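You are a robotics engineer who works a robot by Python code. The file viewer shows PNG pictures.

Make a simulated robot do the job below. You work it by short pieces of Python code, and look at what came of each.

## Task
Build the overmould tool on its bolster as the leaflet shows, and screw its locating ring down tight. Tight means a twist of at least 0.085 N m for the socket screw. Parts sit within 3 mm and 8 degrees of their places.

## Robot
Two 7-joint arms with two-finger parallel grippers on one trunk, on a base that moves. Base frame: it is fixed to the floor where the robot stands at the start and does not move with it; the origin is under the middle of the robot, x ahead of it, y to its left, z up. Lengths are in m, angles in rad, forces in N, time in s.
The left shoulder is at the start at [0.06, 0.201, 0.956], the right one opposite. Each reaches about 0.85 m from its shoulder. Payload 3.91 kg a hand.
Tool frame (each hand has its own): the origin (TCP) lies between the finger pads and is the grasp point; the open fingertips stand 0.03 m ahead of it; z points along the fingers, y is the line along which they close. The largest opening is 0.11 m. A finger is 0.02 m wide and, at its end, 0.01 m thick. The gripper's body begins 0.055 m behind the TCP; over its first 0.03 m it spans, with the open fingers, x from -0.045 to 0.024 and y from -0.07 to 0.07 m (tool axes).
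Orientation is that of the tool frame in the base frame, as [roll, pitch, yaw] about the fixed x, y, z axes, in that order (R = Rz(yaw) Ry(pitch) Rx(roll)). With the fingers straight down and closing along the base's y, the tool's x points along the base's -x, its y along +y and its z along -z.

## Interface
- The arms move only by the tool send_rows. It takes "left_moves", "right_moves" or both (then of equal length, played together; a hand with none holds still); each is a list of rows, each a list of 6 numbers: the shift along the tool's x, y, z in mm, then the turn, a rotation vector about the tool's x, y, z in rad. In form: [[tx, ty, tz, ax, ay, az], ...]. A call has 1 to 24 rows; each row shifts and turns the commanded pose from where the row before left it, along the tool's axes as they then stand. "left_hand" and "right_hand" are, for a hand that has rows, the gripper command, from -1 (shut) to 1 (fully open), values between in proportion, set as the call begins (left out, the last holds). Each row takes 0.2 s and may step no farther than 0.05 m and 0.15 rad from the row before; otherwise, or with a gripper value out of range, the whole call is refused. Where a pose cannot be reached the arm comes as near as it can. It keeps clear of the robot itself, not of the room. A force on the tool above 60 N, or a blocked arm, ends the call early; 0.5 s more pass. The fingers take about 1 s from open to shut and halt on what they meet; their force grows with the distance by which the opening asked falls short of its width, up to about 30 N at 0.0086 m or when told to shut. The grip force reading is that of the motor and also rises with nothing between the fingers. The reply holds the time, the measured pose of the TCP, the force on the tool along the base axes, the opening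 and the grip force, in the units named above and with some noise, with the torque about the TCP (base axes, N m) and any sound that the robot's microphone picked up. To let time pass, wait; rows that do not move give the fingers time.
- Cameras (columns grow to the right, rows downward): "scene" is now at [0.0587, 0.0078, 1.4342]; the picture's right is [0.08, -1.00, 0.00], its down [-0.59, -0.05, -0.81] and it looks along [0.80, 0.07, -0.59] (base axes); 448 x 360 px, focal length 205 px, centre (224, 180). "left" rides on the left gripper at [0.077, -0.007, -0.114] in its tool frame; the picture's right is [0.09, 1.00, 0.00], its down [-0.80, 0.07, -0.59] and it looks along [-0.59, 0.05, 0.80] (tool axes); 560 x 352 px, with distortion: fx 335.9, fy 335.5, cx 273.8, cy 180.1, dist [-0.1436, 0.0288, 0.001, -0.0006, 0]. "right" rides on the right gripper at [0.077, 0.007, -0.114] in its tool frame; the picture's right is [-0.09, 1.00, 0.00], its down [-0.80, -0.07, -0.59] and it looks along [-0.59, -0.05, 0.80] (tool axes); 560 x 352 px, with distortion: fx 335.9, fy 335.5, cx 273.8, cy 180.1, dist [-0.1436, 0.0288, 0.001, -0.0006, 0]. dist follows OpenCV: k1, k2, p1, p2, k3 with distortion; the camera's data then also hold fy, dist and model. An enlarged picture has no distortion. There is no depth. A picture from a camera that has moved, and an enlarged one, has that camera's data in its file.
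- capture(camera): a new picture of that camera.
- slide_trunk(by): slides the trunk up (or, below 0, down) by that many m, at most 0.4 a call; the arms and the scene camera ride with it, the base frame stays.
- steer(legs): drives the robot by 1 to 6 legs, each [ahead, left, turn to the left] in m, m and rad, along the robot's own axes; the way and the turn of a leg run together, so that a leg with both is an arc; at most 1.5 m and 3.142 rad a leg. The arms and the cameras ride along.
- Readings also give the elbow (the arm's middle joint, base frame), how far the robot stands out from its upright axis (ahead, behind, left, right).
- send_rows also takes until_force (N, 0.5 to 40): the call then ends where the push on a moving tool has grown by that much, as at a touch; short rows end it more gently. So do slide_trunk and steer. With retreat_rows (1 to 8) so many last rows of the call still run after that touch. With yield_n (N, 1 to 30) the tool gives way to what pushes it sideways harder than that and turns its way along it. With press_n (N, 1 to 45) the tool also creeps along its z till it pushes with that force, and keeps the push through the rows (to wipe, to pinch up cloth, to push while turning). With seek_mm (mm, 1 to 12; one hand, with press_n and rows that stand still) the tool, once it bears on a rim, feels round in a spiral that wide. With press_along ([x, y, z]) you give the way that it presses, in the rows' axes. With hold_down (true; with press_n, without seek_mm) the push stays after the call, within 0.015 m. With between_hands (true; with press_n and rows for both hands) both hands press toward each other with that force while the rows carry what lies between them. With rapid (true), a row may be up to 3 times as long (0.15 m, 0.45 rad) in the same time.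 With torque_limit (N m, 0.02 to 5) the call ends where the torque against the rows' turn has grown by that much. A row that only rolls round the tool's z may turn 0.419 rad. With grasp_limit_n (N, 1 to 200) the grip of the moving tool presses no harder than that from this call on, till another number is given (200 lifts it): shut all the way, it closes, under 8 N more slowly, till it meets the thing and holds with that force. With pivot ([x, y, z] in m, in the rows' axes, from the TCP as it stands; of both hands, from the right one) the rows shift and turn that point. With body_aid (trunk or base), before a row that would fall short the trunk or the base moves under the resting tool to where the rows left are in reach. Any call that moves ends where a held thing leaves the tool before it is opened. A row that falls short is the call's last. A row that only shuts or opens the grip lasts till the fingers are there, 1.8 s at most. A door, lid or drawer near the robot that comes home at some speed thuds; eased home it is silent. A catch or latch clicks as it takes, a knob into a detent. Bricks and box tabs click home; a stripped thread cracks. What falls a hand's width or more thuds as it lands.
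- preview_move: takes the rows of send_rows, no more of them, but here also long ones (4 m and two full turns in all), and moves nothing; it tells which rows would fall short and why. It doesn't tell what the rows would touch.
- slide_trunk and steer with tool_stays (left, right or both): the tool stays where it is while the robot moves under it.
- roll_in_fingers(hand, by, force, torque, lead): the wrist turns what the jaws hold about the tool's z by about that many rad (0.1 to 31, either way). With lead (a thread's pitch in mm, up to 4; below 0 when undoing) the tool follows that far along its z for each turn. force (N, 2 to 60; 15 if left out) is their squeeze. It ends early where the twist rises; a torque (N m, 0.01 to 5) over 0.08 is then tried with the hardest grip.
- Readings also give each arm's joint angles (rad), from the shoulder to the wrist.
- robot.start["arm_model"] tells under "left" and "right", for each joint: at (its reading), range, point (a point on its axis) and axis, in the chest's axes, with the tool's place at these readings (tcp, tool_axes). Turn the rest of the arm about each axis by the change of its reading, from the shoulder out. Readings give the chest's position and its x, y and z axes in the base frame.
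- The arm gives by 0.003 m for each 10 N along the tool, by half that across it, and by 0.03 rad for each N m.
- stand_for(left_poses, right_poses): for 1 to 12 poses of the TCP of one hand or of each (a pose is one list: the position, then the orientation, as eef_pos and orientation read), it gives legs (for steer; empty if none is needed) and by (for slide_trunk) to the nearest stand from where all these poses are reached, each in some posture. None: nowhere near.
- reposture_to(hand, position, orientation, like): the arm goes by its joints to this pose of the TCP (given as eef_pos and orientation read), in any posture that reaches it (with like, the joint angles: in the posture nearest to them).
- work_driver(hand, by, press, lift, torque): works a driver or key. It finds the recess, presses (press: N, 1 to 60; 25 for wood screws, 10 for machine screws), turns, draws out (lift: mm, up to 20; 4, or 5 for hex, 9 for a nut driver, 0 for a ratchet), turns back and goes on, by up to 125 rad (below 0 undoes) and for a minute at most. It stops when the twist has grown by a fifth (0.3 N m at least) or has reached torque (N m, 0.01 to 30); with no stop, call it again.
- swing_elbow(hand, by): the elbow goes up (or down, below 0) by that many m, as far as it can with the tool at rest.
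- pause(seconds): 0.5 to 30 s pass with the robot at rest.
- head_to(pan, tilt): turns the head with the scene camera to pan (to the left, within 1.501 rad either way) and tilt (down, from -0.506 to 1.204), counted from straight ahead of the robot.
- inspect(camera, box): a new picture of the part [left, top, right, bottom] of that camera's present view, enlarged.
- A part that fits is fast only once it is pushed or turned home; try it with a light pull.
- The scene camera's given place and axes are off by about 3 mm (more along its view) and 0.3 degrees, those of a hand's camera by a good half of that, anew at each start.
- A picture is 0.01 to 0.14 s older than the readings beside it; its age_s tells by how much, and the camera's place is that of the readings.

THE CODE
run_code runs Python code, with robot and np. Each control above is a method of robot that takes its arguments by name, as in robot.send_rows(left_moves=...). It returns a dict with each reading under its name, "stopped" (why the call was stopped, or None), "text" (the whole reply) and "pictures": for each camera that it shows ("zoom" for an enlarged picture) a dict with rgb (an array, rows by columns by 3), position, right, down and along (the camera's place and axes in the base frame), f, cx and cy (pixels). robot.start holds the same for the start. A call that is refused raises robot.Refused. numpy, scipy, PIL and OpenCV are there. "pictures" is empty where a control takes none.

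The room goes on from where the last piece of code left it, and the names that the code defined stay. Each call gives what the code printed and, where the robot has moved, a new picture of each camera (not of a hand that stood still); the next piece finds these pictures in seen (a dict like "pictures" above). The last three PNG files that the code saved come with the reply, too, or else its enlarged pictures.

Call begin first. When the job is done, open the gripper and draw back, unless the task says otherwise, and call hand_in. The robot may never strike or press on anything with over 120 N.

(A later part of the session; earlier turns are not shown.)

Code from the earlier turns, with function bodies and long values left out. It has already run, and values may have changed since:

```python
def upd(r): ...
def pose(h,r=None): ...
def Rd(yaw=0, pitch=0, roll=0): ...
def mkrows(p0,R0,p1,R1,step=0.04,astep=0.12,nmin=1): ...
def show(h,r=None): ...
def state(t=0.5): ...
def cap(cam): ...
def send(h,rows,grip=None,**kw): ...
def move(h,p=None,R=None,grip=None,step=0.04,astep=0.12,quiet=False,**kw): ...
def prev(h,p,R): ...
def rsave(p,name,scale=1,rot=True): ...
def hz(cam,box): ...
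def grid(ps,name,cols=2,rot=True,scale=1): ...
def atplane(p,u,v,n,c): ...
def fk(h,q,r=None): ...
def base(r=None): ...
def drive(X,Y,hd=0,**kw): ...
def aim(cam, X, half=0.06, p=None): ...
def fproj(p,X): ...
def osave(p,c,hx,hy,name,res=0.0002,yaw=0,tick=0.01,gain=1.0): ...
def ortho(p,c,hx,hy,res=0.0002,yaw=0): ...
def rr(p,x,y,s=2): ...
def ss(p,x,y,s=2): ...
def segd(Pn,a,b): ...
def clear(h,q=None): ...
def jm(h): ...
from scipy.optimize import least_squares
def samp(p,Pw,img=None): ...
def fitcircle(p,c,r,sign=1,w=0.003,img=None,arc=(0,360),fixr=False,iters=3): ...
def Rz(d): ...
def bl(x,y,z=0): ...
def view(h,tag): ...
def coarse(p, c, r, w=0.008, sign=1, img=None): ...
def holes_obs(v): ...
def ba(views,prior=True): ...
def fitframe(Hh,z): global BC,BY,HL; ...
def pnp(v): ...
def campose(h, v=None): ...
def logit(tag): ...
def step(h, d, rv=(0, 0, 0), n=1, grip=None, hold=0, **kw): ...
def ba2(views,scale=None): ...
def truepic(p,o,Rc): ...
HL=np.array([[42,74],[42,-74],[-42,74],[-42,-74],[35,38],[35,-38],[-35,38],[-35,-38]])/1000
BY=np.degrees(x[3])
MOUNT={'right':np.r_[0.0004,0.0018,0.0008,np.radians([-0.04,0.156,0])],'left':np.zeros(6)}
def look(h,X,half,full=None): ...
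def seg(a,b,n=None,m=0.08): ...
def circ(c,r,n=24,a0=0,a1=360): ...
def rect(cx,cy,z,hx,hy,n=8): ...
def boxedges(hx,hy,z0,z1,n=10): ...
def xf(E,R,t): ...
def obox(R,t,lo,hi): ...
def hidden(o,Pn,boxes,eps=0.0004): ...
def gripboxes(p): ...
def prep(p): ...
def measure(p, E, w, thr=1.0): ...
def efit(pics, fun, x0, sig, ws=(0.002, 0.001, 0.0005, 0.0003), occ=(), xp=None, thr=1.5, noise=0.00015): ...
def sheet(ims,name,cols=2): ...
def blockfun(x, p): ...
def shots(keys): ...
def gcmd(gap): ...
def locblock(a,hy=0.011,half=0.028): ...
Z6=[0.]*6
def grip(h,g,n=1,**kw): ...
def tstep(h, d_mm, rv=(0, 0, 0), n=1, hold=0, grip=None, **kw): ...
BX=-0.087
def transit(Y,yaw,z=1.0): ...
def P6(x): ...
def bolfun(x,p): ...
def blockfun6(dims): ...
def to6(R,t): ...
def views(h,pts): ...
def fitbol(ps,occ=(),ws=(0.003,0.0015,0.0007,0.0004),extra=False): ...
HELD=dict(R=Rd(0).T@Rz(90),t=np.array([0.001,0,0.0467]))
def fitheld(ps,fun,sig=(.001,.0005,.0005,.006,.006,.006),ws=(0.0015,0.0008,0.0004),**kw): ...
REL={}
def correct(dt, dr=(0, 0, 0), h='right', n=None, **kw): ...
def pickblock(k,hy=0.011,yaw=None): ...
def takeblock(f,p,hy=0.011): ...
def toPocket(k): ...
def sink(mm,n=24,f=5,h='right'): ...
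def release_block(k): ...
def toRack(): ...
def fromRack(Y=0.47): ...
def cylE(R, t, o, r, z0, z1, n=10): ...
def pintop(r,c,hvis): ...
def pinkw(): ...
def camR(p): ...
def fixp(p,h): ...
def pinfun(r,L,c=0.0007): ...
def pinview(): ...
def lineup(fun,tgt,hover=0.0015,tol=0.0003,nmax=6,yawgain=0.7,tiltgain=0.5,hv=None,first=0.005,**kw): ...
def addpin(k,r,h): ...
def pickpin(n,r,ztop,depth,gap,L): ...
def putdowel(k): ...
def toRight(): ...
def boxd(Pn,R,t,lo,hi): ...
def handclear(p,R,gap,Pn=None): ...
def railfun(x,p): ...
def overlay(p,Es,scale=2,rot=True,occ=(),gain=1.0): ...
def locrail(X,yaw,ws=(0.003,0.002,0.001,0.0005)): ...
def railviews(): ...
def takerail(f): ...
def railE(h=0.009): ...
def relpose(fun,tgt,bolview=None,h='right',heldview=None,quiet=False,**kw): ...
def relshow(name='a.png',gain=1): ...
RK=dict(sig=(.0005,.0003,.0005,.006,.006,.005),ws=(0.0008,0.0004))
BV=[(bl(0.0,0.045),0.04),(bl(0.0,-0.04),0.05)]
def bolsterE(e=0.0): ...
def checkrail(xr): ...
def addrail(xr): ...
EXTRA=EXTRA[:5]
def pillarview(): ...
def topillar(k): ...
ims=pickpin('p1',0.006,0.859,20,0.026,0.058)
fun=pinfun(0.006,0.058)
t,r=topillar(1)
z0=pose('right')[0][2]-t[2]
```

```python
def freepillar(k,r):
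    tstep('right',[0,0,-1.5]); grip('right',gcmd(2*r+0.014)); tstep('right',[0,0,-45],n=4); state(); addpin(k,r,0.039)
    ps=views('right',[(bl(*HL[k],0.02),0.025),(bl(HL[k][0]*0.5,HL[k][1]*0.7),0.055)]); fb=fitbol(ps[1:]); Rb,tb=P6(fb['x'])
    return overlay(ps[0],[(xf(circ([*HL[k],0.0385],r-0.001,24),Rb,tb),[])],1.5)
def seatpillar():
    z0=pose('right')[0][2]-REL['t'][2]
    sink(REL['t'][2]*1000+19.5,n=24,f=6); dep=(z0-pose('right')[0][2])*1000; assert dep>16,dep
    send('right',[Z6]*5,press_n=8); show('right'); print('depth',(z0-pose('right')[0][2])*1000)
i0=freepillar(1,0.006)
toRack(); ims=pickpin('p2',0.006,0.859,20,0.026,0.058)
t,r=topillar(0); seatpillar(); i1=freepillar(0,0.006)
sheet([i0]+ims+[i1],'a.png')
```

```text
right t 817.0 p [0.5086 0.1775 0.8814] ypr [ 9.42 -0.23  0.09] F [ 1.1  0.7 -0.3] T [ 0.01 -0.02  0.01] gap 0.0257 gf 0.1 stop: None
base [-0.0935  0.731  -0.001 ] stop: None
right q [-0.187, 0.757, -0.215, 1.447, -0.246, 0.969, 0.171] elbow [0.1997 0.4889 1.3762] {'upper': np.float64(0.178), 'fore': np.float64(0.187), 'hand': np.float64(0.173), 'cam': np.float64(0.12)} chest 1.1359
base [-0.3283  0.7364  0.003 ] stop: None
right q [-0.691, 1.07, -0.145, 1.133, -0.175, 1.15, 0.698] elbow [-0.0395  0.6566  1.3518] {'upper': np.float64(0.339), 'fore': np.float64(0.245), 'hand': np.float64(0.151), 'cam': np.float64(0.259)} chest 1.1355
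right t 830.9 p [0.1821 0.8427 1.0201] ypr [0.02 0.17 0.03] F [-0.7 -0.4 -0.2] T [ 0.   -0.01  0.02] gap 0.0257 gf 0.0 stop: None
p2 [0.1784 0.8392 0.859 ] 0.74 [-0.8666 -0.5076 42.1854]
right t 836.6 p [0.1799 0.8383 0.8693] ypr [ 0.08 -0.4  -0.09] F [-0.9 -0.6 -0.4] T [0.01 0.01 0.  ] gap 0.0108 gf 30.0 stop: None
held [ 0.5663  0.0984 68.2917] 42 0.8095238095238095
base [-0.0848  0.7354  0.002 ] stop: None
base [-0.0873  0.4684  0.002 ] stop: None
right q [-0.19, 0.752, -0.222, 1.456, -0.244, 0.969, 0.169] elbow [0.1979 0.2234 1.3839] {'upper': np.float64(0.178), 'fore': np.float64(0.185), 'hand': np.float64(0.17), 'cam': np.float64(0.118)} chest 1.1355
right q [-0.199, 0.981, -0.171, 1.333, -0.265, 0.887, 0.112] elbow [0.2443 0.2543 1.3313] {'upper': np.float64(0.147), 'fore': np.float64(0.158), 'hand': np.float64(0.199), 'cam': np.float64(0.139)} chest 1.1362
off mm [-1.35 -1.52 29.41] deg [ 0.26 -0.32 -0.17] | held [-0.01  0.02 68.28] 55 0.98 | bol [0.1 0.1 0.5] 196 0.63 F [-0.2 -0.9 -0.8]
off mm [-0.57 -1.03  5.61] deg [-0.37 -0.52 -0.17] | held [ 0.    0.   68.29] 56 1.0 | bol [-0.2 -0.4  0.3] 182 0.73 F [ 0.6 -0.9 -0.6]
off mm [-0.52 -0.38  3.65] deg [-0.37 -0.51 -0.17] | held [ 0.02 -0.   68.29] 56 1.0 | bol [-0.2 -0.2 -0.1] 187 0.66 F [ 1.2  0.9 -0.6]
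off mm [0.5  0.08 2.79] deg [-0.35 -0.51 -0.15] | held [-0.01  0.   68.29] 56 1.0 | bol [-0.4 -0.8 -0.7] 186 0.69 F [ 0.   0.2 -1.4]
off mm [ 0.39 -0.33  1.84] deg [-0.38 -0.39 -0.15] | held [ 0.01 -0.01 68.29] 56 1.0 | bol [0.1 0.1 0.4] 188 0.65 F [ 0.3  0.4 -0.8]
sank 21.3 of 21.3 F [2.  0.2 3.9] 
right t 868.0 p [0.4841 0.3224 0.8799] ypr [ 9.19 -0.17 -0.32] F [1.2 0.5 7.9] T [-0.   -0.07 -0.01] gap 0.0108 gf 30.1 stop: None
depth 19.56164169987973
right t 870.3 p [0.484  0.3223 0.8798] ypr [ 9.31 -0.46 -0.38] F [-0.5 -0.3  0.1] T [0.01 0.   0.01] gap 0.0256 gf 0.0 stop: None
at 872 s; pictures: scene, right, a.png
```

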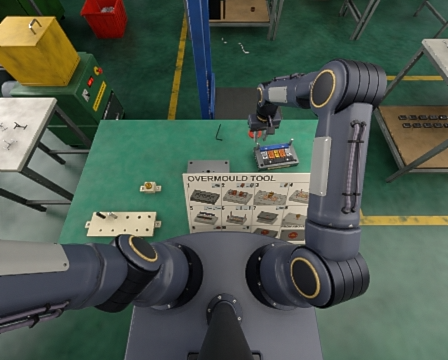

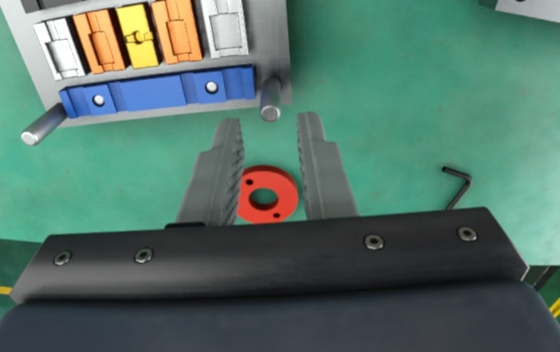

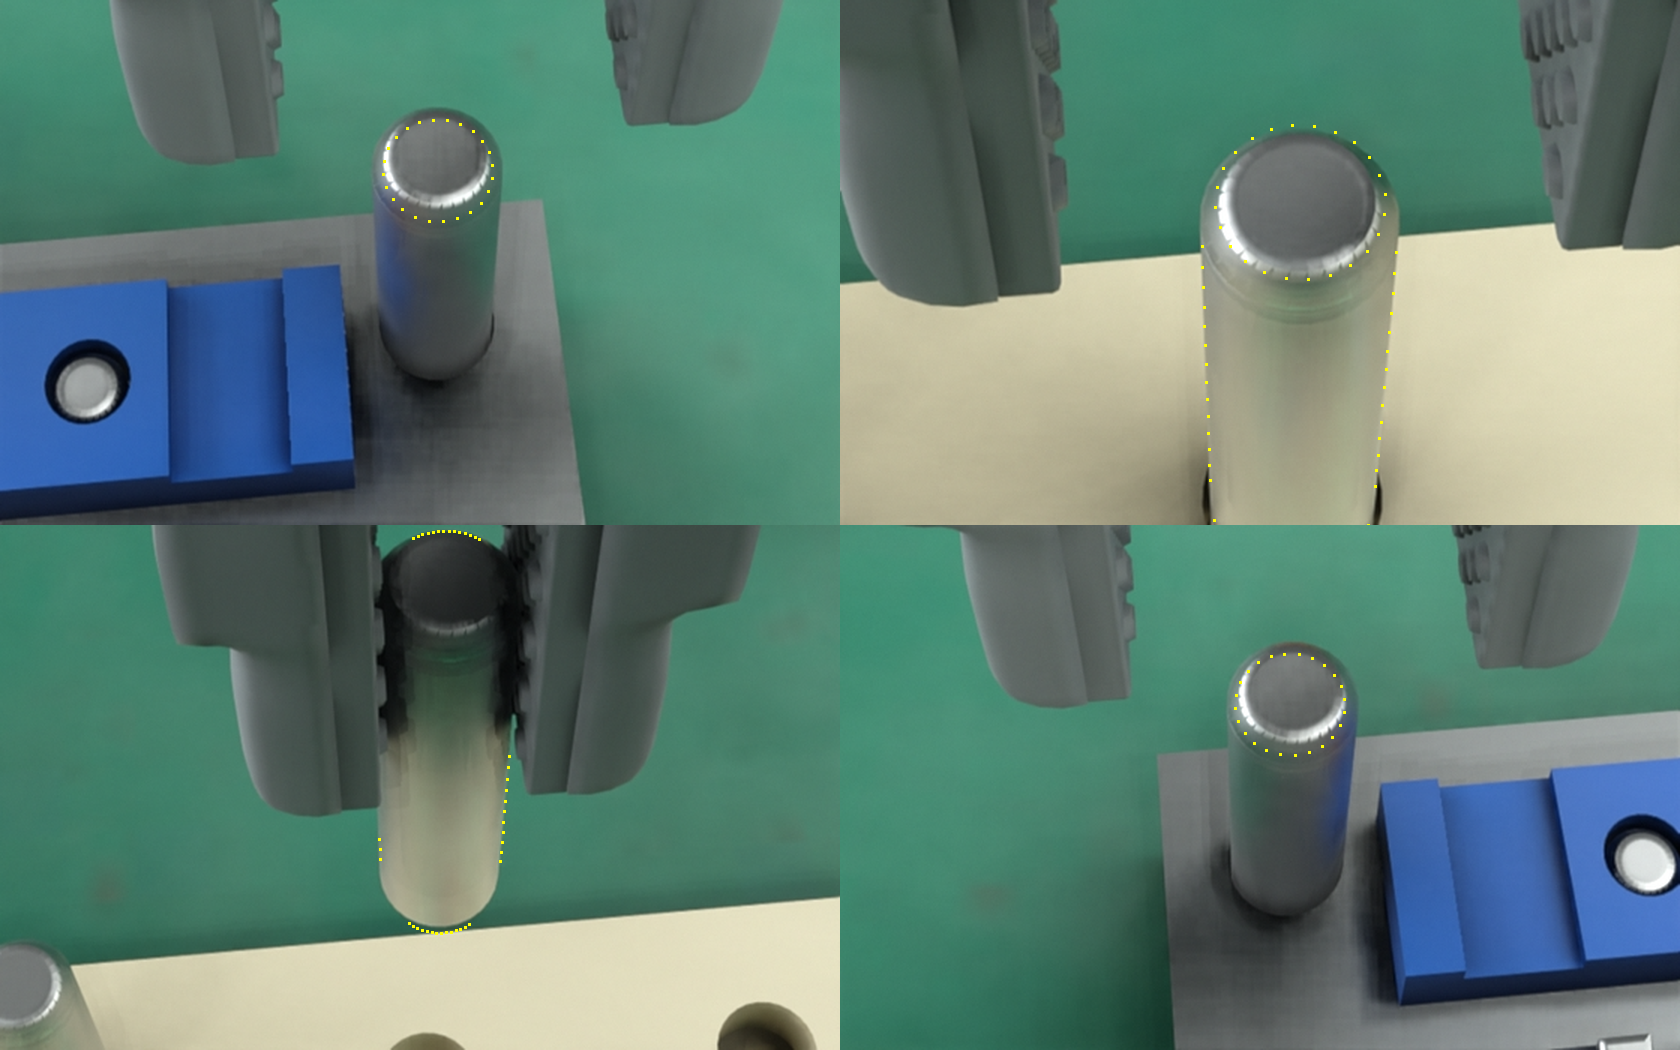

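```python
toRack(); ims=pickpin('p3',0.006,0.859,20,0.026,0.058)
t,r=topillar(3); seatpillar(); i1=freepillar(3,0.006)
sheet(ims+[i1],'a.png')
```

```text
base [-0.0879  0.7366 -0.002 ] stop: None
right q [-0.188, 0.764, -0.22, 1.436, -0.241, 0.974, 0.162] elbow [0.2018 0.4924 1.3823] {'upper': np.float64(0.176), 'fore': np.float64(0.188), 'hand': np.float64(0.176), 'cam': np.float64(0.124)} chest 1.1367
base [-0.3288  0.737  -0.001 ] stop: None
right q [-0.7, 1.072, -0.148, 1.134, -0.169, 1.15, 0.698] elbow [-0.0422  0.6558  1.3532] {'upper': np.float64(0.339), 'fore': np.float64(0.242), 'hand': np.float64(0.148), 'cam': np.float64(0.258)} chest 1.1347
right t 883.7 p [0.1813 0.841  1.0207] ypr [0.02 0.11 0.03] F [-0.5  0.5  0.8] T [-0.01  0.01  0.04] gap 0.0256 gf 0.1 stop: None
p3 [0.1783 0.8851 0.859 ] 0.7 [-0.4941  1.2759 42.051 ]
right t 889.7 p [0.1791 0.885  0.869 ] ypr [-0.03  0.06 -0.21] F [ 0.5 -0.5 -0.5] T [-0.01 -0.    0.03] gap 0.0103 gf 29.9 stop: None
held [ 0.9902  0.0388 67.9279] 39 0.7692307692307693
base [-0.0839  0.7321  0.001 ] stop: None
base [-0.0872  0.4701 -0.002 ] stop: None
right q [-0.194, 0.757, -0.225, 1.447, -0.239, 0.972, 0.164] elbow [0.2017 0.2258 1.3812] {'upper': np.float64(0.177), 'fore': np.float64(0.187), 'hand': np.float64(0.173), 'cam': np.float64(0.121)} chest 1.1355
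right q [0.073, 0.764, -0.208, 1.559, -0.283, 0.768, -0.192] elbow [0.2051 0.1674 1.3584] {'upper': np.float64(0.169), 'fore': np.float64(0.13), 'hand': np.float64(0.142), 'cam': np.float64(0.083)} chest 1.1355
off mm [ 1.19  0.98 29.78] deg [-0.07 -0.47  0.5 ] | held [ 0.51 -0.   67.93] 52 1.0 | bol [-0.4 -0.4  1.2] 178 0.59 F [ 0.3  0.2 -0.6]
off mm [-0.09 -0.5   4.74] deg [0.01 0.23 0.43] | held [ 0.58  0.01 67.93] 52 1.0 | bol [-1.1  0.4  0.5] 155 0.7 F [-0.3  0.3 -0.8]
off mm [-0.14 -0.35  2.93] deg [0.01 0.15 0.42] | held [ 0.55  0.02 67.93] 52 1.0 | bol [-0.9 -0.3  0.3] 149 0.68 F [-0.1 -0.2 -0.8]
sank 19.9 of 22.4 F [1.8 1.2 1.5] 
right t 920.8 p [0.4255 0.1632 0.8813] ypr [ 9.65 -0.17  0.21] F [1.9 2.  8. ] T [ 0.06 -0.03  0.01] gap 0.0103 gf 30.0 stop: None
depth 17.071141940588454
right t 923.0 p [0.4256 0.1623 0.8809] ypr [ 9.76 -0.    0.26] F [-0.6 -0.2 -0.4] T [0.01 0.03 0.  ] gap 0.0257 gf 0.2 stop: None
at 925 s; pictures: scene, right, a.png
```

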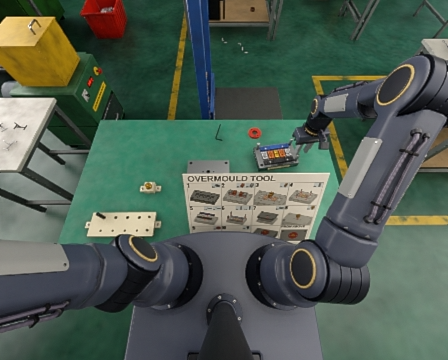

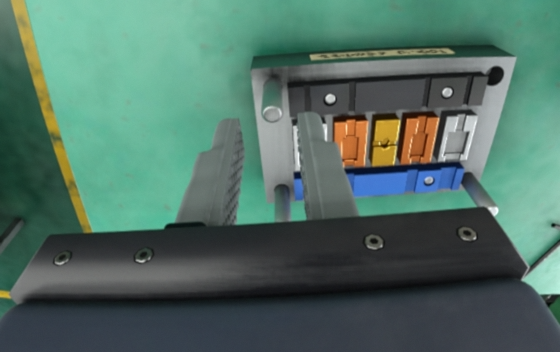

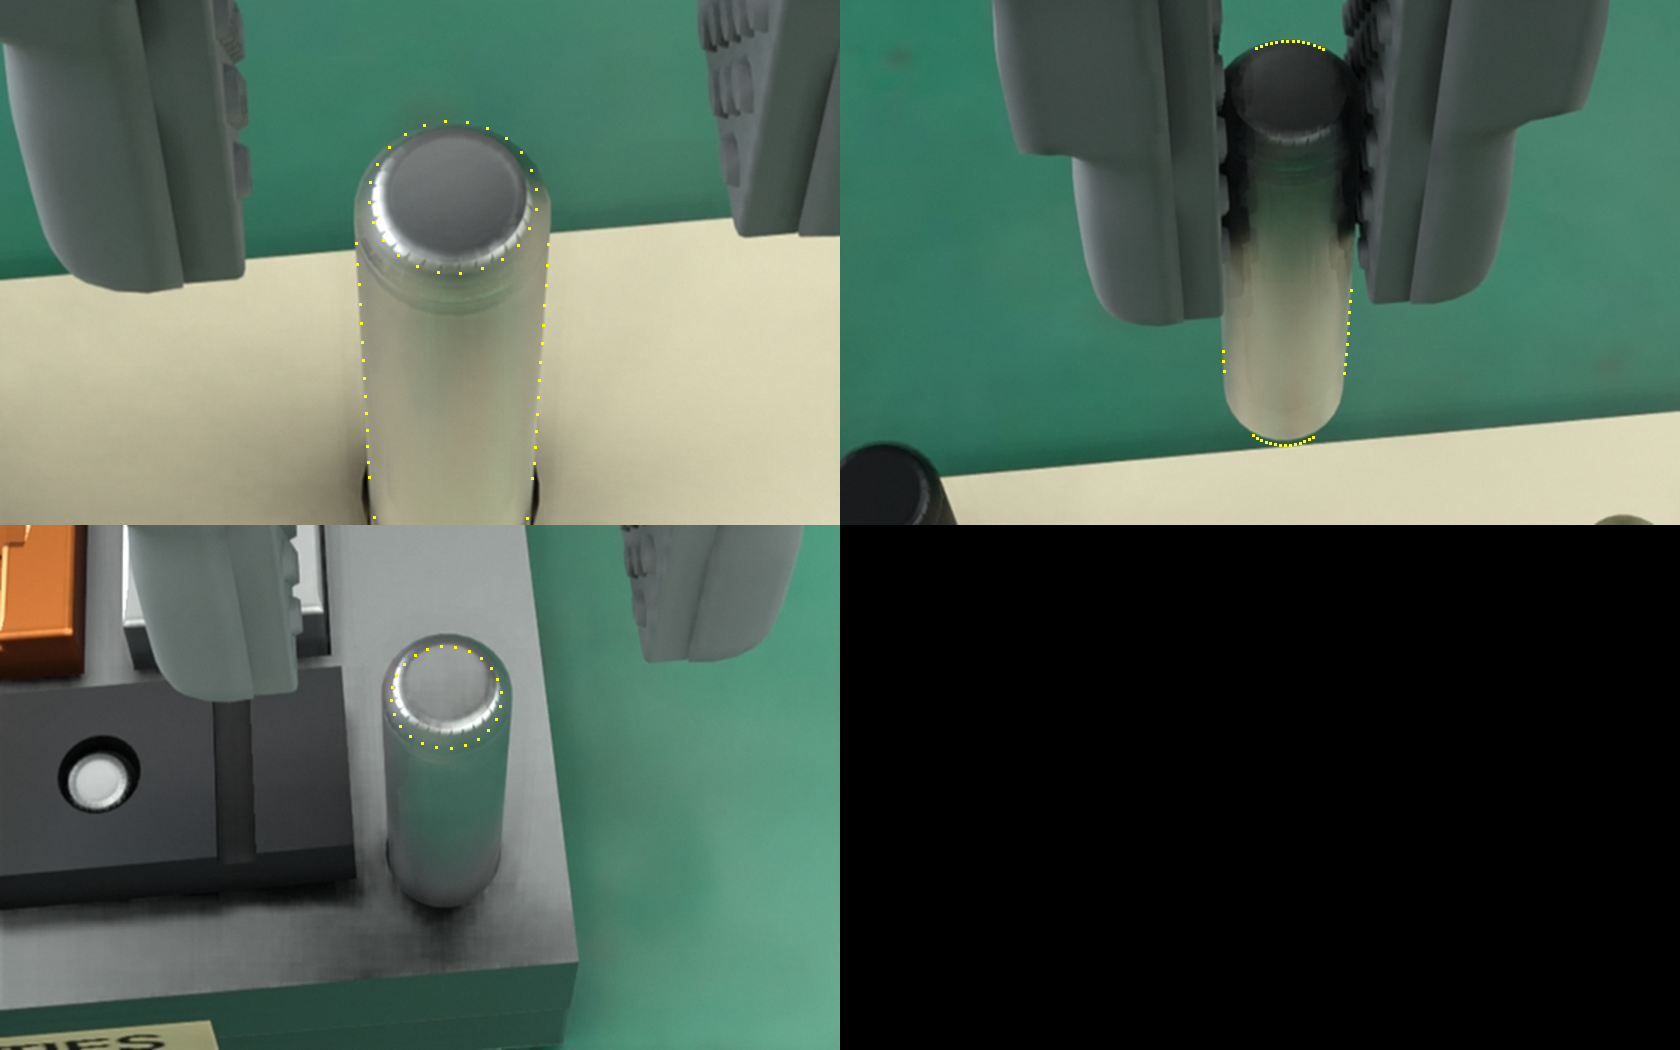

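```python
fun=pinfun(0.007,0.058)
toRack(); ims=pickpin('pb',0.007,0.859,20,0.028,0.058)
t,r=topillar(2); seatpillar(); i1=freepillar(2,0.007)
sheet(ims+[i1],'a.png')
```

```text
base [-0.0871  0.7399  0.002 ] stop: None
right q [-0.187, 0.764, -0.218, 1.426, -0.234, 0.984, 0.162] elbow [0.2035 0.4935 1.3808] {'upper': np.float64(0.176), 'fore': np.float64(0.19), 'hand': np.float64(0.178), 'cam': np.float64(0.127)} chest 1.1362
base [-0.3293  0.7327 -0.007 ] stop: None
right q [-0.698, 1.066, -0.148, 1.141, -0.168, 1.148, 0.695] elbow [-0.0421  0.6554  1.3552] {'upper': np.float64(0.343), 'fore': np.float64(0.242), 'hand': np.float64(0.146), 'cam': np.float64(0.257)} chest 1.1349
right t 937.4 p [0.1762 0.8375 1.0204] ypr [0.08 0.06 0.03] F [-0.1 -0.1 -0.7] T [ 0.03 -0.02 -0.01] gap 0.0257 gf 0.1 stop: None
pb [0.1783 0.9297 0.8589] 0.7 [ 1.0285  0.7227 43.2613]
right t 944.2 p [0.179  0.9291 0.869 ] ypr [-0.03 -0.17 -0.03] F [ 0.3 -0.4  0.2] T [ 0.01 -0.01  0.03] gap 0.0127 gf 30.2 stop: None
held [-0.4671  0.0173 68.118 ] 41 0.975609756097561
base [-0.0888  0.7362  0.006 ] stop: None
base [-0.0875  0.4713  0.006 ] stop: None
right q [-0.182, 0.763, -0.229, 1.429, -0.239, 0.977, 0.157] elbow [0.2023 0.2282 1.3798] {'upper': np.float64(0.175), 'fore': np.float64(0.188), 'hand': np.float64(0.178), 'cam': np.float64(0.125)} chest 1.1356
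right q [-0.23, 0.808, -0.213, 1.7, -0.302, 0.7, 0.164] elbow [0.2112 0.2439 1.3754] {'upper': np.float64(0.172), 'fore': np.float64(0.118), 'hand': np.float64(0.118), 'cam': np.float64(0.058)} chest 1.1352
off mm [ 0.65 -0.56 29.97] deg [ 0.33  0.3  -0.71] | held [-0.45 -0.06 68.12] 52 0.98 | bol [-0.4 -0.3  1.1] 153 0.5 F [ 0.6 -0.9 -2.4]
off mm [ 0.5  -0.99  5.03] deg [-0.5  -0.1  -0.47] | held [-0.42 -0.07 68.12] 51 1.0 | bol [-0.3  0.1  0.5] 154 0.62 F [ 0.8 -0.8 -1.2]
off mm [ 0.57 -0.46  3.15] deg [-0.54 -0.03 -0.47] | held [-0.44 -0.08 68.11] 51 0.9 | bol [-0.7  0.4  0.5] 145 0.54 F [-0.4  0.  -1.5]
off mm [-0.05 -0.46  2.09] deg [-0.53 -0.1  -0.45] | held [-0.45 -0.08 68.12] 52 0.98 | bol [-0.4 -0.   0.9] 146 0.64 F [-0.2 -0.4 -0.3]
off mm [0.01 0.06 2.05] deg [-0.55 -0.12 -0.41] | held [-0.47 -0.07 68.12] 52 0.98 | bol [-0.6  0.   1.1] 152 0.64 F [ 0.  -0.1 -0.3]
sank 20.7 of 21.5 F [3.9 1.  0.1] 
right t 976.4 p [0.3995 0.3095 0.8801] ypr [ 9.13  0.4  -0.44] F [ 3.2 -0.2  6.5] T [-0.   -0.14  0.  ] gap 0.0127 gf 29.9 stop: None
depth 19.05050684812315
right t 978.7 p [0.3992 0.3093 0.8801] ypr [ 9.08  0.29 -0.38] F [0.1 0.2 0. ] T [ 0.   -0.01  0.  ] gap 0.0279 gf 0.1 stop: None
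at 980 s; pictures: scene, right, left, a.png
```

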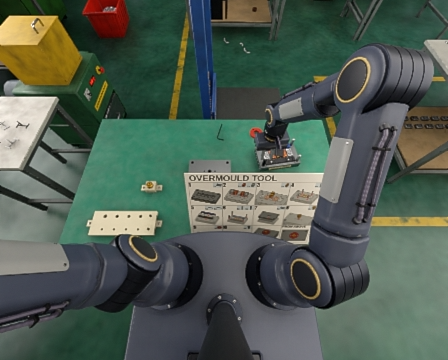

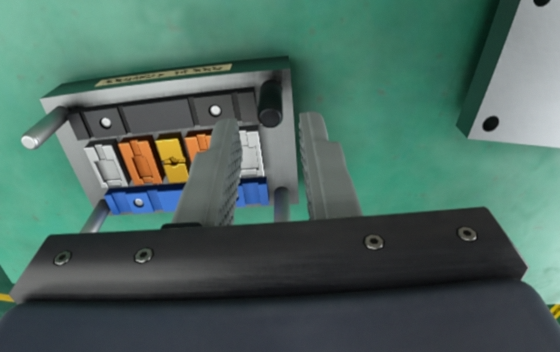

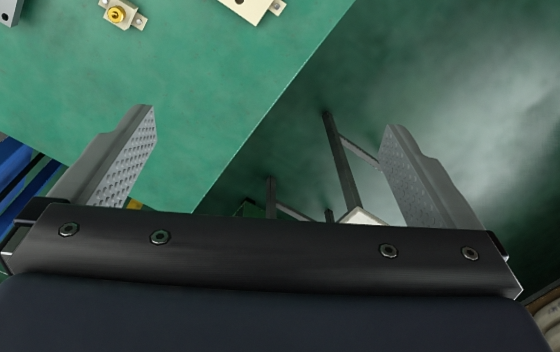

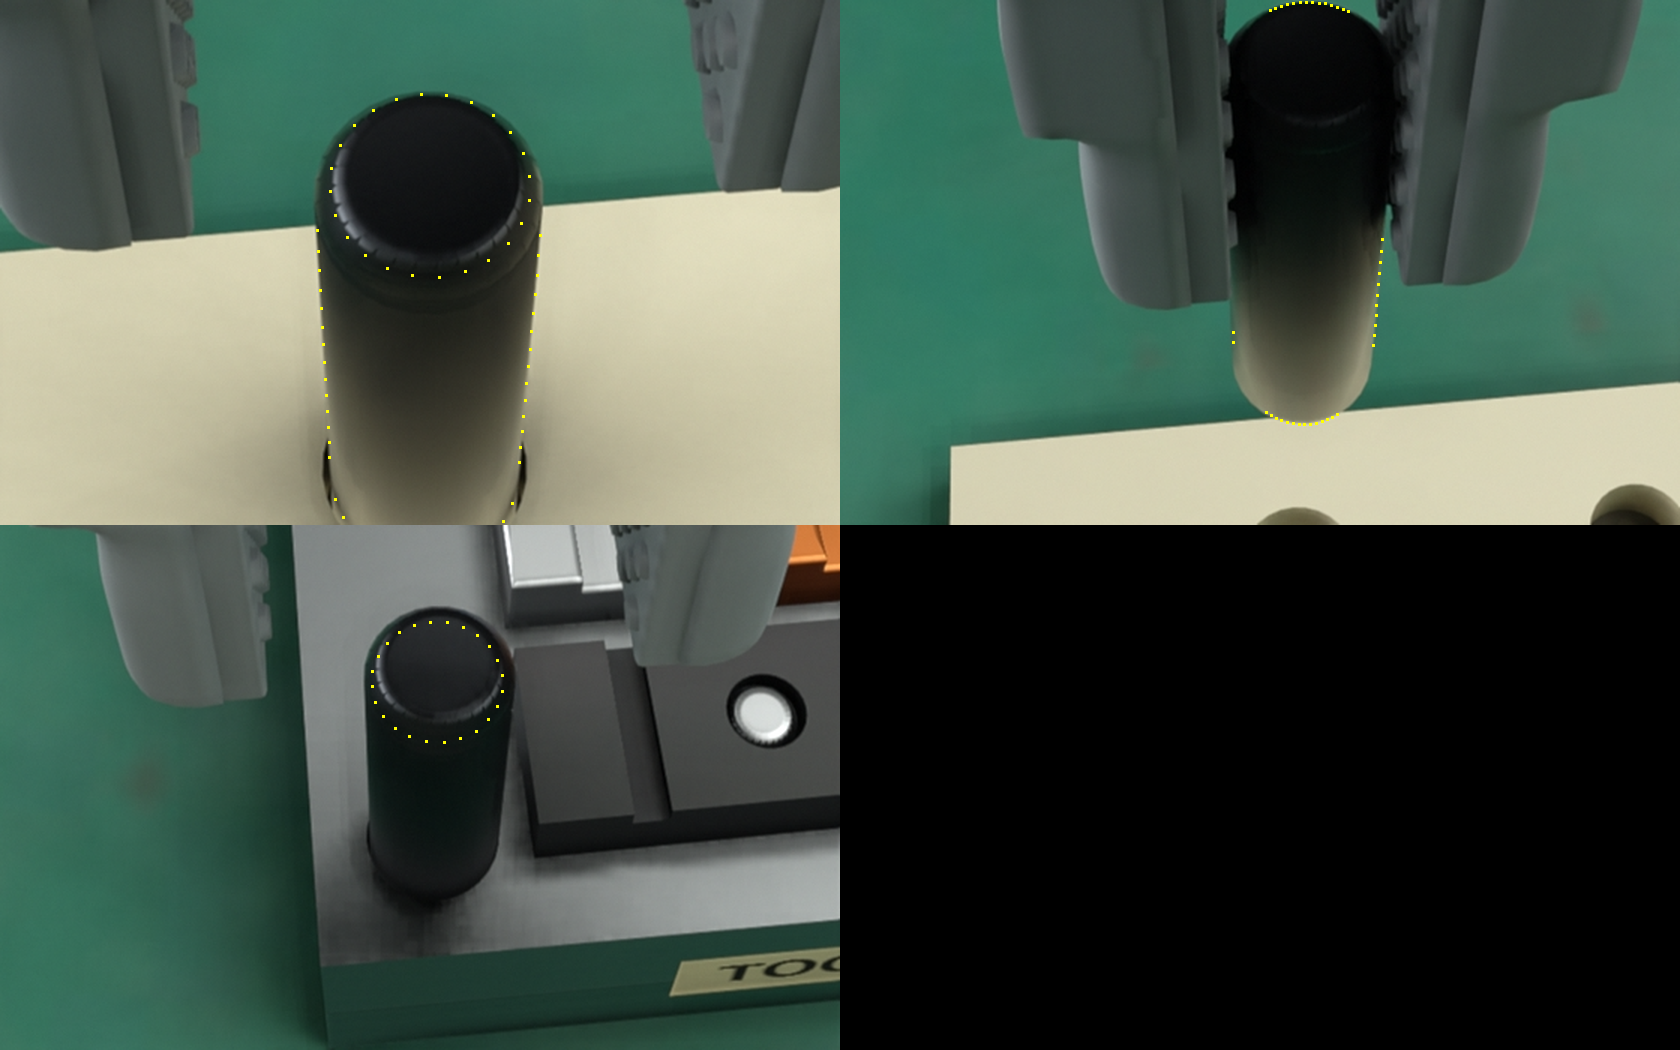

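```python
pp,R=pose('right'); move('right',[pp[0]+0.04,pp[1],1.0],None,grip=1,quiet=True)
move('right',[0.42,0.50,0.99],Rd(0,-22)); jm('right'); state()
TP=np.array([0.364,0.538,0.838])
pT=views('right',[(TP+[0,0.045,0],0.06),(TP+[0,-0.045,0],0.06)])
def plateE(hx=0.055,hy=0.087,h=0.019,dims=None):
    E=[rect(0,0,0,hx,hy,24),rect(0,0,-h,hx,hy,16)]
    for k in range(4): E.append(circ([*HL[k],0],(0.0072 if k==2 else 0.0062)+(dims[0] if dims is not None else 0),24))
    E.append(circ([0,0,0],0.0083+(dims[1] if dims is not None else 0),24))
    for s in (1,-1): E.append(circ([0,s*(0.022+(dims[3] if dims is not None else 0)),0],0.003+(dims[2] if dims is not None else 0),16))
    return np.vstack(E)
def platefunD(x,p):
    R,t=P6(x); return xf(plateE(x[6],x[7],x[8],x[9:]),R,t),[obox(R,t,[-x[6],-x[7],-x[8]],[x[6],x[7],0])]
f=efit(pT,platefunD,[*TP,0,0,0.005,0.055,0.087,0.019,0,0,0,0],[.003,.003,.003,.003,.003,.02,.002,.002,.003,.001,.001,.001,.001],ws=(0.003,0.002,0.001,0.0005))
print(f['x']*1000,f['inl']); sheet([overlay(p,[platefunD(f['x'],p)],1.5) for p in pT],'a.png')
move('right',[0.37,0.34,0.93],Rd(90,35)); jm('right'); state()
pU=look('right',TP+[0,-0.06,-0.02],0.05); rsave(pU,'b.png',2)
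```

```text
right t 983.1 p [0.4204 0.5022 0.9884] ypr [ -0.09 -22.23  -0.21] F [-0.3 -0.1 -0.3] T [-0.01  0.01 -0.01] gap 0.1099 gf 0.0 stop: None
right q [-0.461, 1.168, -0.103, 0.977, -0.056, 1.492, 0.489] elbow [0.2497 0.3562 1.3033] {'upper': np.float64(0.135), 'fore': np.float64(0.169), 'hand': np.float64(0.151), 'cam': np.float64(0.138)} chest 1.1356
[363.8847 536.1142 838.5968  -1.511   -0.2209   5.6095  55.0888  87.0755  19.      -0.0964  -0.3312  -0.2525   0.0291] 1.0
right t 987.7 p [0.3703 0.3378 0.9288] ypr [90.05 35.24 -0.38] F [0.3 0.3 0. ] T [0. 0. 0.] gap 0.1099 gf 0.2 stop: None
right q [0.592, 0.859, 0.592, 1.812, -0.302, 0.625, -1.489] elbow [0.1837 0.0606 1.2943] {'upper': np.float64(0.151), 'fore': np.float64(0.066), 'hand': np.float64(0.047), 'cam': np.float64(0.125)} chest 1.1361
at 988 s; pictures: scene, right, a.png, b.png
```

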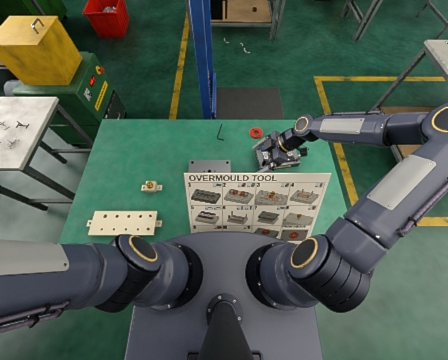

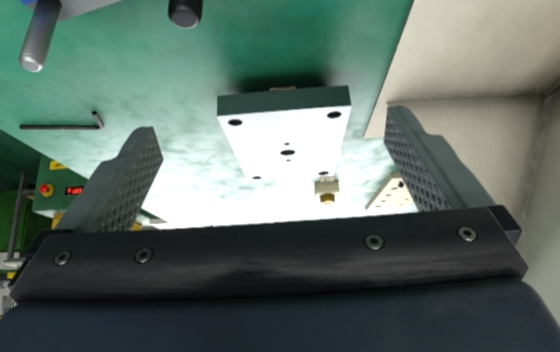

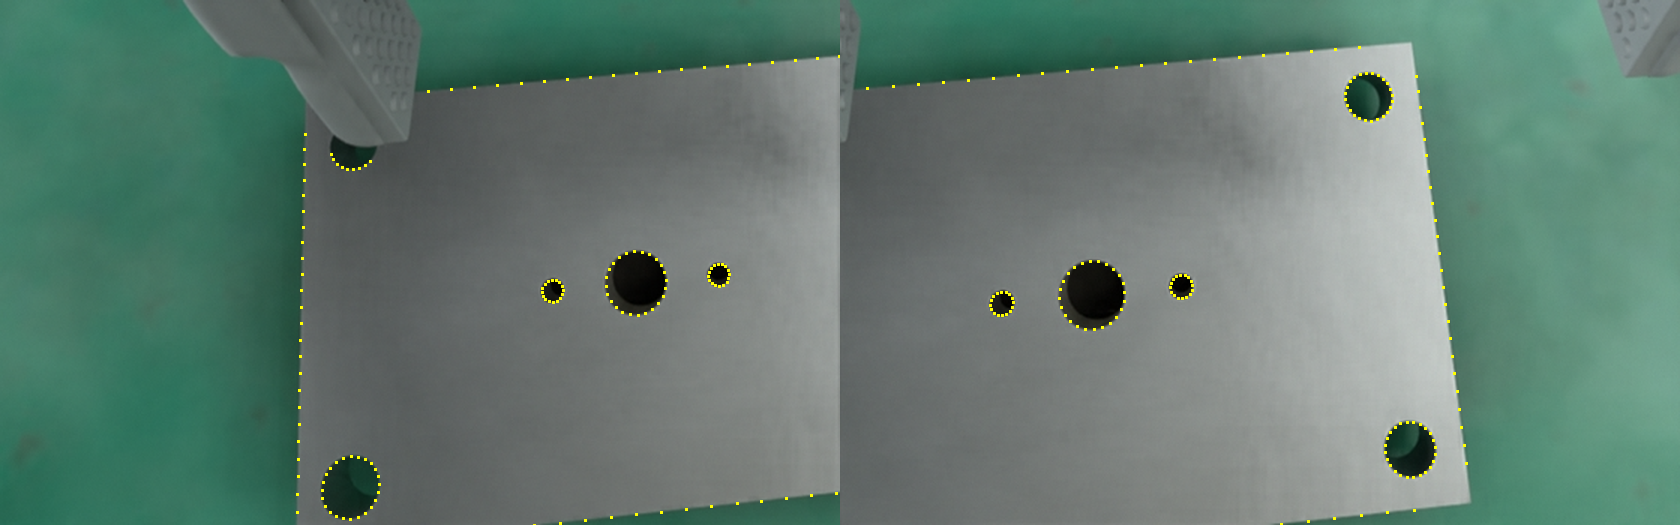

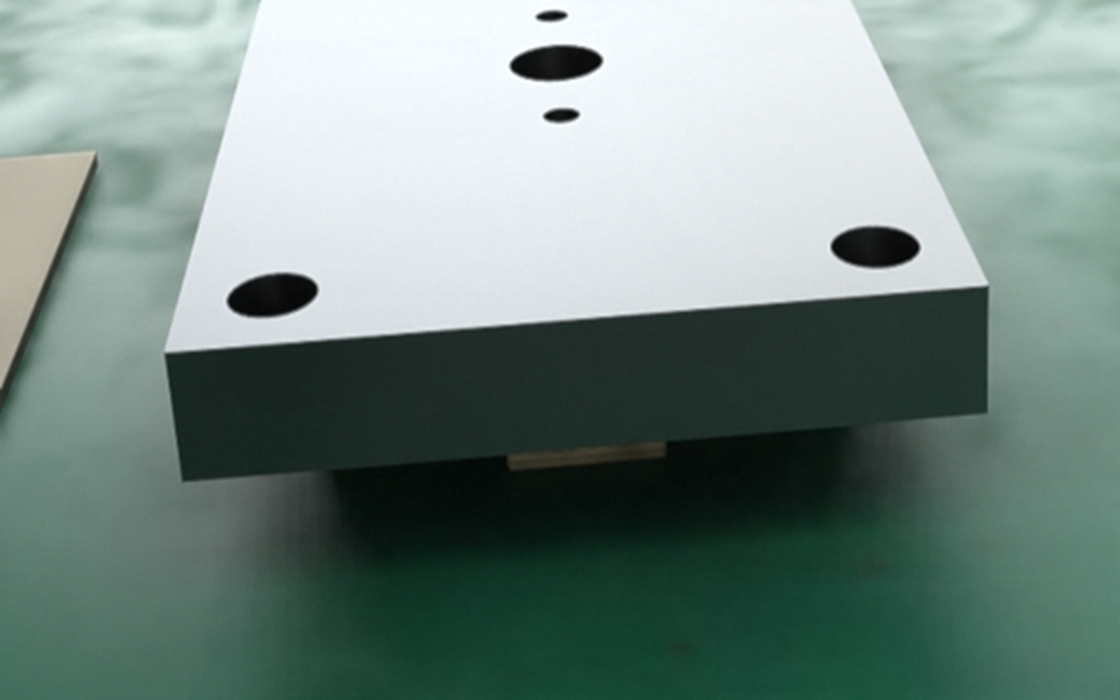

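```python
f2=efit([pU],platefunD,f['x'],[.002,.002,.002,.003,.003,.004,1e-5,1e-5,.003,1e-5,1e-5,1e-5,1e-5],ws=(0.003,0.002,0.001,0.0005)); print(f2['x'][:9]*1000,f2['inl'])
move('right',[0.42,0.36,1.02],Rd(90,10),quiet=True); jm('right')
move('right',[0.46,0.20,1.05],Rd(45,0),quiet=True); jm('right')
move('left',[0.40,0.85,1.25],Rd(0,0)); jm('left')
move('left',[0.42,0.62,1.05],Rd(0,-20)); jm('left')
PH=round(float(f2['x'][8]),3); print(PH)
def platefun(x,p):
    R,t=P6(x); return xf(plateE(0.055,0.087,PH,[-0.0001,-0.0003,-0.00025,0]),R,t),[obox(R,t,[-0.055,-0.087,-PH],[0.055,0.087,0])]
TP6=np.r_[0.364,0.537,0.8385,0,0,0.0056]
LV=[]
def lview():
    state(); ps=views('left',[(TP+[0,0.045,0],0.06),(TP+[0,-0.045,0],0.06)])
    f=efit(ps,platefun,TP6,[.004,.004,.004,.006,.006,.01],ws=(0.005,0.003,0.0015,0.0007,0.0004)); print((f['x']-TP6)*1000,f['n'],f['inl']); LV.append((ps[0]['tR'],ps[0]['position'],f['x'],f['sd']))
    return overlay(ps[0],[platefun(f['x'],None)],1)
ims=[lview()]
for pos,R in [([0.40,0.58,1.0],Rd(-90,0)),([0.42,0.54,1.0],Rd(-150,-10)),([0.42,0.52,1.0],Rd(60,-8))]:
    move('left',pos,R,quiet=True); jm('left'); ims.append(lview())
sheet(ims,'a.png')
```

```text
[363.9092 534.9305 837.8462  -0.1856  -0.3052   4.8222  55.089   87.0762  19.8955] 0.7796610169491526
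right q [0.066, 0.712, 0.356, 1.578, -0.492, 0.981, -1.056] elbow [0.1934 0.1715 1.3692] {'upper': np.float64(0.176), 'fore': np.float64(0.179), 'hand': np.float64(0.079), 'cam': np.float64(0.162)} chest 1.1361
right q [0.122, 0.653, 0.105, 1.358, -0.45, 1.161, -0.628] elbow [0.1765 0.1577 1.3785] {'upper': np.float64(0.182), 'fore': np.float64(0.211), 'hand': np.float64(0.147), 'cam': np.float64(0.168)} chest 1.1361
left t 993.2 p [0.4    0.8498 1.2481] ypr [ 0.08 -0.    0.21] F [-0.3 -0.2  0.1] T [ 0.01 -0.03 -0.04] gap 0.1101 gf 0.0 stop: None
left q [0.34, 0.382, 0.351, 1.058, -0.485, 1.698, -0.089] elbow [0.0908 0.8227 1.4135] {'upper': np.float64(0.211), 'fore': np.float64(0.381), 'hand': np.float64(0.312), 'cam': np.float64(0.374)} chest 1.135
left t 996.0 p [0.4184 0.62   1.0522] ypr [  0.14 -19.77   0.03] F [ 0.  -0.3 -0.3] T [-0.04 -0.01  0.  ] gap 0.1101 gf 0.0 stop: None
left q [0.017, 0.846, 0.346, 1.234, -0.48, 1.56, 0.452] elbow [0.2229 0.7548 1.3446] {'upper': np.float64(0.189), 'fore': np.float64(0.223), 'hand': np.float64(0.138), 'cam': np.float64(0.165)} chest 1.1354
0.02
[ 0.3852 -4.2693  0.026  -2.0218  0.829  -0.9661] 321 0.9937694704049844
left q [0.175, 0.822, 0.642, 1.637, -0.888, 1.138, -0.726] elbow [0.2105 0.7947 1.3378] {'upper': np.float64(0.196), 'fore': np.float64(0.16), 'hand': np.float64(0.056), 'cam': np.float64(0.156)} chest 1.1363
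[-1.3381 -2.4249 -0.6001  0.7147  1.6593 -3.9284] 316 1.0
left q [0.091, 0.915, 0.717, 1.621, -1.15, 1.19, -1.52] elbow [0.2353 0.769  1.3203] {'upper': np.float64(0.181), 'fore': np.float64(0.148), 'hand': np.float64(0.096), 'cam': np.float64(0.209)} chest 1.135
[-0.8551  0.6038 -0.6452  3.4231  1.6859 -2.4214] 255 0.996078431372549
left q [0.438, 1.318, 1.368, 1.62, -1.508, 1.527, -3.004] elbow [0.2656 0.8345 1.1695] {'upper': np.float64(0.154), 'fore': np.float64(0.128), 'hand': np.float64(0.077), 'cam': np.float64(0.192)} chest 1.1369
[ 1.8134 -1.5076 -0.516  -0.5552 -0.2559 -1.8047] 301 0.9667774086378738
at 1007 s; pictures: scene, right, left, a.png
```

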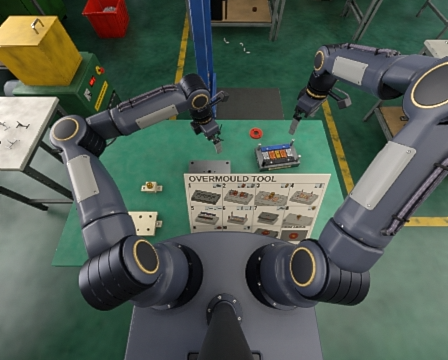

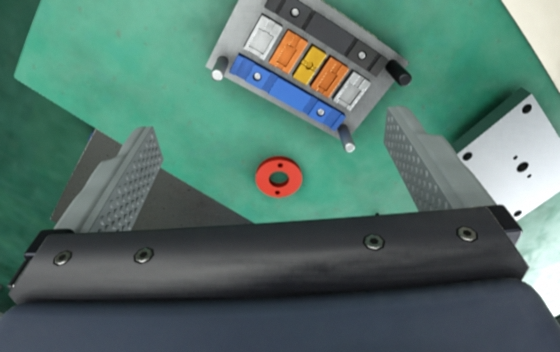

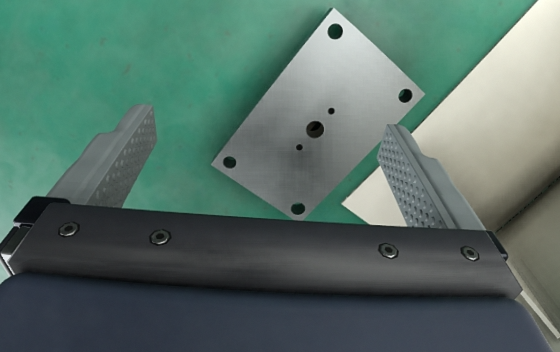

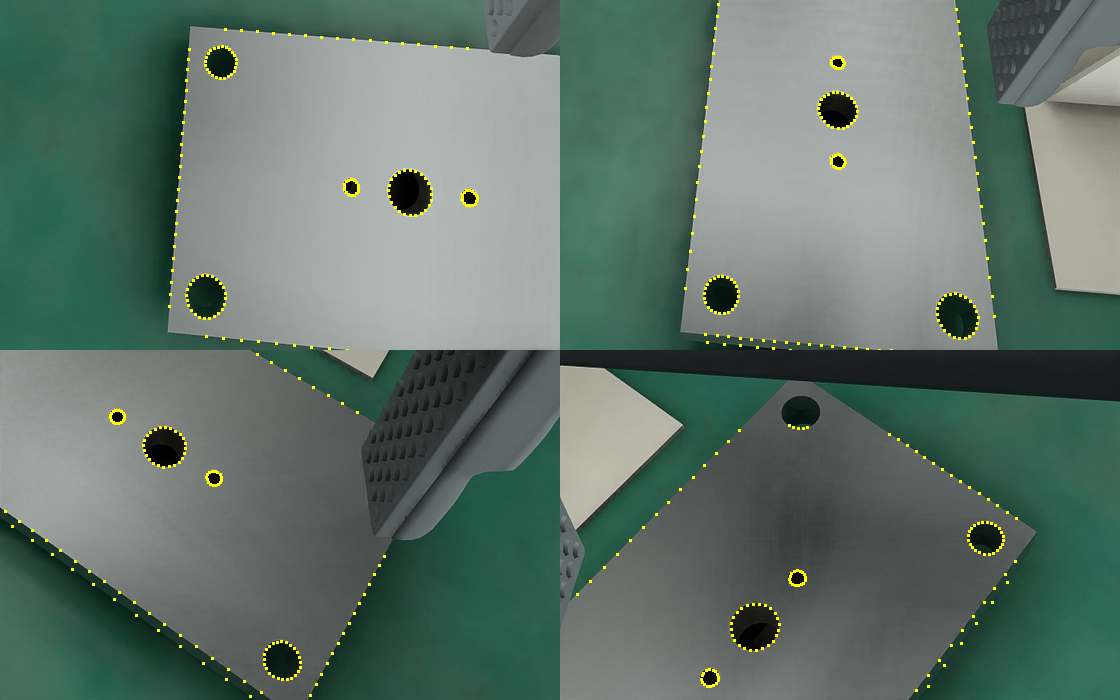

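```python
for y in (120,180,-130,-90):
    move('left',[0.42,0.62,1.03],Rd(y,0),quiet=True); jm('left')
def fm(x):
    res=[]
    for R,o,e,sd in LV:
        w=R@x[3:6]; X=e[:3]+R@x[:3]+np.cross(w,e[:3]-o)
        res+=list((X-x[6:9])/0.0006)+list((e[3:5]+w[:2])/0.003)+[(e[5]+w[2]-x[9])/0.002]
    return np.r_[res,x[:3]/0.0018,x[3:6]/0.003,(x[6:9]-[0.3639,0.5355,0.8382])/0.0006,(x[9]-0.005)/0.0015]
s=least_squares(fm,np.r_[np.zeros(6),TP6[:3],0.005],x_scale=1e-3); print(s.x*1000,2*s.cost)
MOUNT['left']=s.x[:6].copy(); TP6=np.r_[s.x[6:9],0,0,s.x[9]]
```

```text
left q [0.457, 1.389, 1.464, 1.623, -1.578, 1.621, -3.002] elbow [0.2661 0.8323 1.1422] {'upper': np.float64(0.147), 'fore': np.float64(0.122), 'hand': np.float64(0.077), 'cam': np.float64(0.192)} chest 1.134
left q [0.539, 1.169, 1.372, 1.562, -1.37, 1.681, -2.201] elbow [0.2338 0.8702 1.203 ] {'upper': np.float64(0.181), 'fore': np.float64(0.176), 'hand': np.float64(0.139), 'cam': np.float64(0.244)} chest 1.134
left q [0.527, 1.11, 1.297, 1.562, -1.302, 1.609, -1.333] elbow [0.2317 0.8704 1.2214] {'upper': np.float64(0.185), 'fore': np.float64(0.18), 'hand': np.float64(0.116), 'cam': np.float64(0.231)} chest 1.1333
left q [0.52, 1.079, 1.258, 1.566, -1.271, 1.574, -0.658] elbow [0.2278 0.8677 1.2329] {'upper': np.float64(0.188), 'fore': np.float64(0.183), 'hand': np.float64(0.086), 'cam': np.float64(0.197)} chest 1.1358
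[  0.1065   1.334   -0.1496  -1.7894  -0.4907  -1.3897 364.2684 534.9998 838.2121   4.5738] 8.880354545898024
at 1013 s; pictures: scene, left
```

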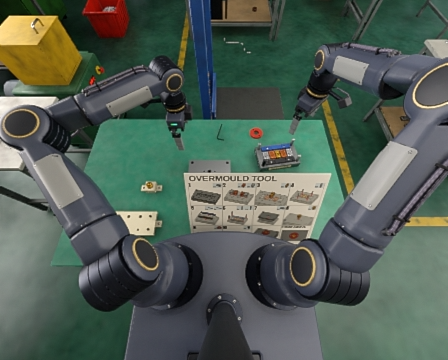

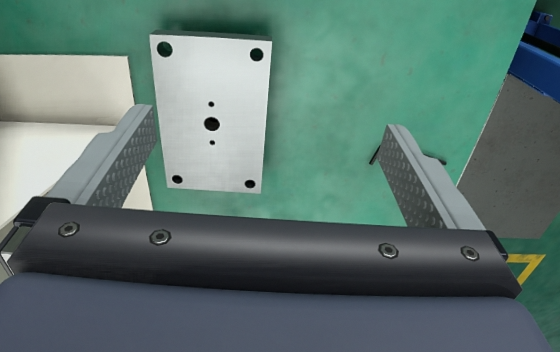

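```python
upd(robot.swing_elbow(hand='left',by=0.2)); jm('left')
drive(BX,0.40,until_force=10); jm('left'); jm('right')
TILT=14
def handposes(Rp,tp,out=0.0,up=0.0,below=0.006):
    # TCP poses that put the fingers' inner sides against the plate's lower end edges
    P_={}
    for h,s in (('left',1),('right',-1)):
        R=Rp@Rd(-90*s,TILT); edge=tp+Rp@[0,s*(0.087+out),-PH]+[0,0,up]
        P_[h]=(edge-R@[-0.010,0,0.030-below],R)
    return P_
def move2(P_,step=0.03,astep=0.1,grips=None,quiet=False,**kw):
    n=max(len(mkrows(*pose(h),np.array(P_[h][0]),P_[h][1],step,astep)) for h in P_)
    rows={h:mkrows(*pose(h),np.array(P_[h][0]),P_[h][1],step,astep,nmin=n) for h in P_}
    for i in range(0,n,24):
        a={h+'_moves':rows[h][i:i+24] for h in P_}
        if grips is not None: a.update({h+'_hand':grips for h in P_})
        r=upd(robot.send_rows(**a,**kw))
        if r['stopped']: break
    if not quiet:
        for h in P_: show(h); jm(h)
    return r
Rp,tp=P6(TP6)
P_=handposes(Rp,tp,out=0.015,up=0.16)
for h in P_: print(P_[h][0],handclear(*handposes(Rp,tp)[h],0.04))
move('right',[0.46,0.30,1.02],Rd(90,TILT),quiet=True); jm('right')
move2(P_,grips=gcmd(0.036))
for h in P_: upd(robot.swing_elbow(hand=h,by=0.1)); jm(h)
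```

```text
left q [-0.361, 0.674, -0.248, 1.564, -0.225, 0.988, -1.293] elbow [0.1652 0.696  1.4099] {'upper': np.float64(0.205), 'fore': np.float64(0.194), 'hand': np.float64(0.086), 'cam': np.float64(0.197)} chest 1.1339
base [-0.0861  0.3972  0.    ] stop: None
left q [-0.36, 0.674, -0.246, 1.564, -0.229, 0.99, -1.29] elbow [0.1684 0.6212 1.4099] {'upper': np.float64(0.189), 'fore': np.float64(0.191), 'hand': np.float64(0.083), 'cam': np.float64(0.174)} chest 1.134
right q [0.131, 0.649, 0.12, 1.361, -0.461, 1.162, -0.623] elbow [0.1732 0.0803 1.3776] {'upper': np.float64(0.182), 'fore': np.float64(0.214), 'hand': np.float64(0.145), 'cam': np.float64(0.186)} chest 1.134
[0.3637 0.6525 0.9991] {'fing': np.float64(0.068), 'body': np.float64(0.104), 'wrist': np.float64(0.096), 'cam': np.float64(0.146)}
[0.3648 0.4175 0.9991] {'fing': np.float64(0.061), 'body': np.float64(0.063), 'wrist': np.float64(0.083), 'cam': np.float64(0.108)}
right q [0.073, 0.806, 0.386, 1.412, -0.449, 1.023, -1.124] elbow [0.2147 0.0981 1.3449] {'upper': np.float64(0.162), 'fore': np.float64(0.187), 'hand': np.float64(0.116), 'cam': np.float64(0.198)} chest 1.1349
left t 1021.6 p [0.3634 0.6524 0.9994] ypr [-89.76  14.04  -0.21] F [-0.1 -0.1 -0.2] T [ 0.02 -0.01 -0.02] gap 0.036 gf 0.1 stop: None
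left q [0.07, 0.497, -0.15, 1.785, -0.042, 0.843, -1.74] elbow [0.1331 0.7101 1.4122] {'upper': np.float64(0.196), 'fore': np.float64(0.163), 'hand': np.float64(0.06), 'cam': np.float64(0.179)} chest 1.1353
right t 1021.6 p [0.3651 0.416  0.9995] ypr [90.5  14.09  0.44] F [-0.3 -0.1  0.6] T [ 0.01 -0.02  0.  ] gap 0.0355 gf 0.1 stop: None
right q [-0.182, 0.798, 0.353, 1.684, -0.483, 0.806, -0.78] elbow [0.2104 0.158  1.3729] {'upper': np.float64(0.171), 'fore': np.float64(0.135), 'hand': np.float64(0.022), 'cam': np.float64(0.104)} chest 1.1353
left q [-0.11, 0.52, -0.389, 1.785, 0.117, 0.848, -1.871] elbow [0.1391 0.6833 1.4154] {'upper': np.float64(0.197), 'fore': np.float64(0.161), 'hand': np.float64(0.059), 'cam': np.float64(0.178)} chest 1.1333
right q [-0.593, 0.777, -0.223, 1.688, 0.094, 0.742, -1.222] elbow [0.1677 0.2393 1.4054] {'upper': np.float64(0.19), 'fore': np.float64(0.134), 'hand': np.float64(0.021), 'cam': np.float64(0.103)} chest 1.1361
at 1024 s; pictures: scene, right, left
```

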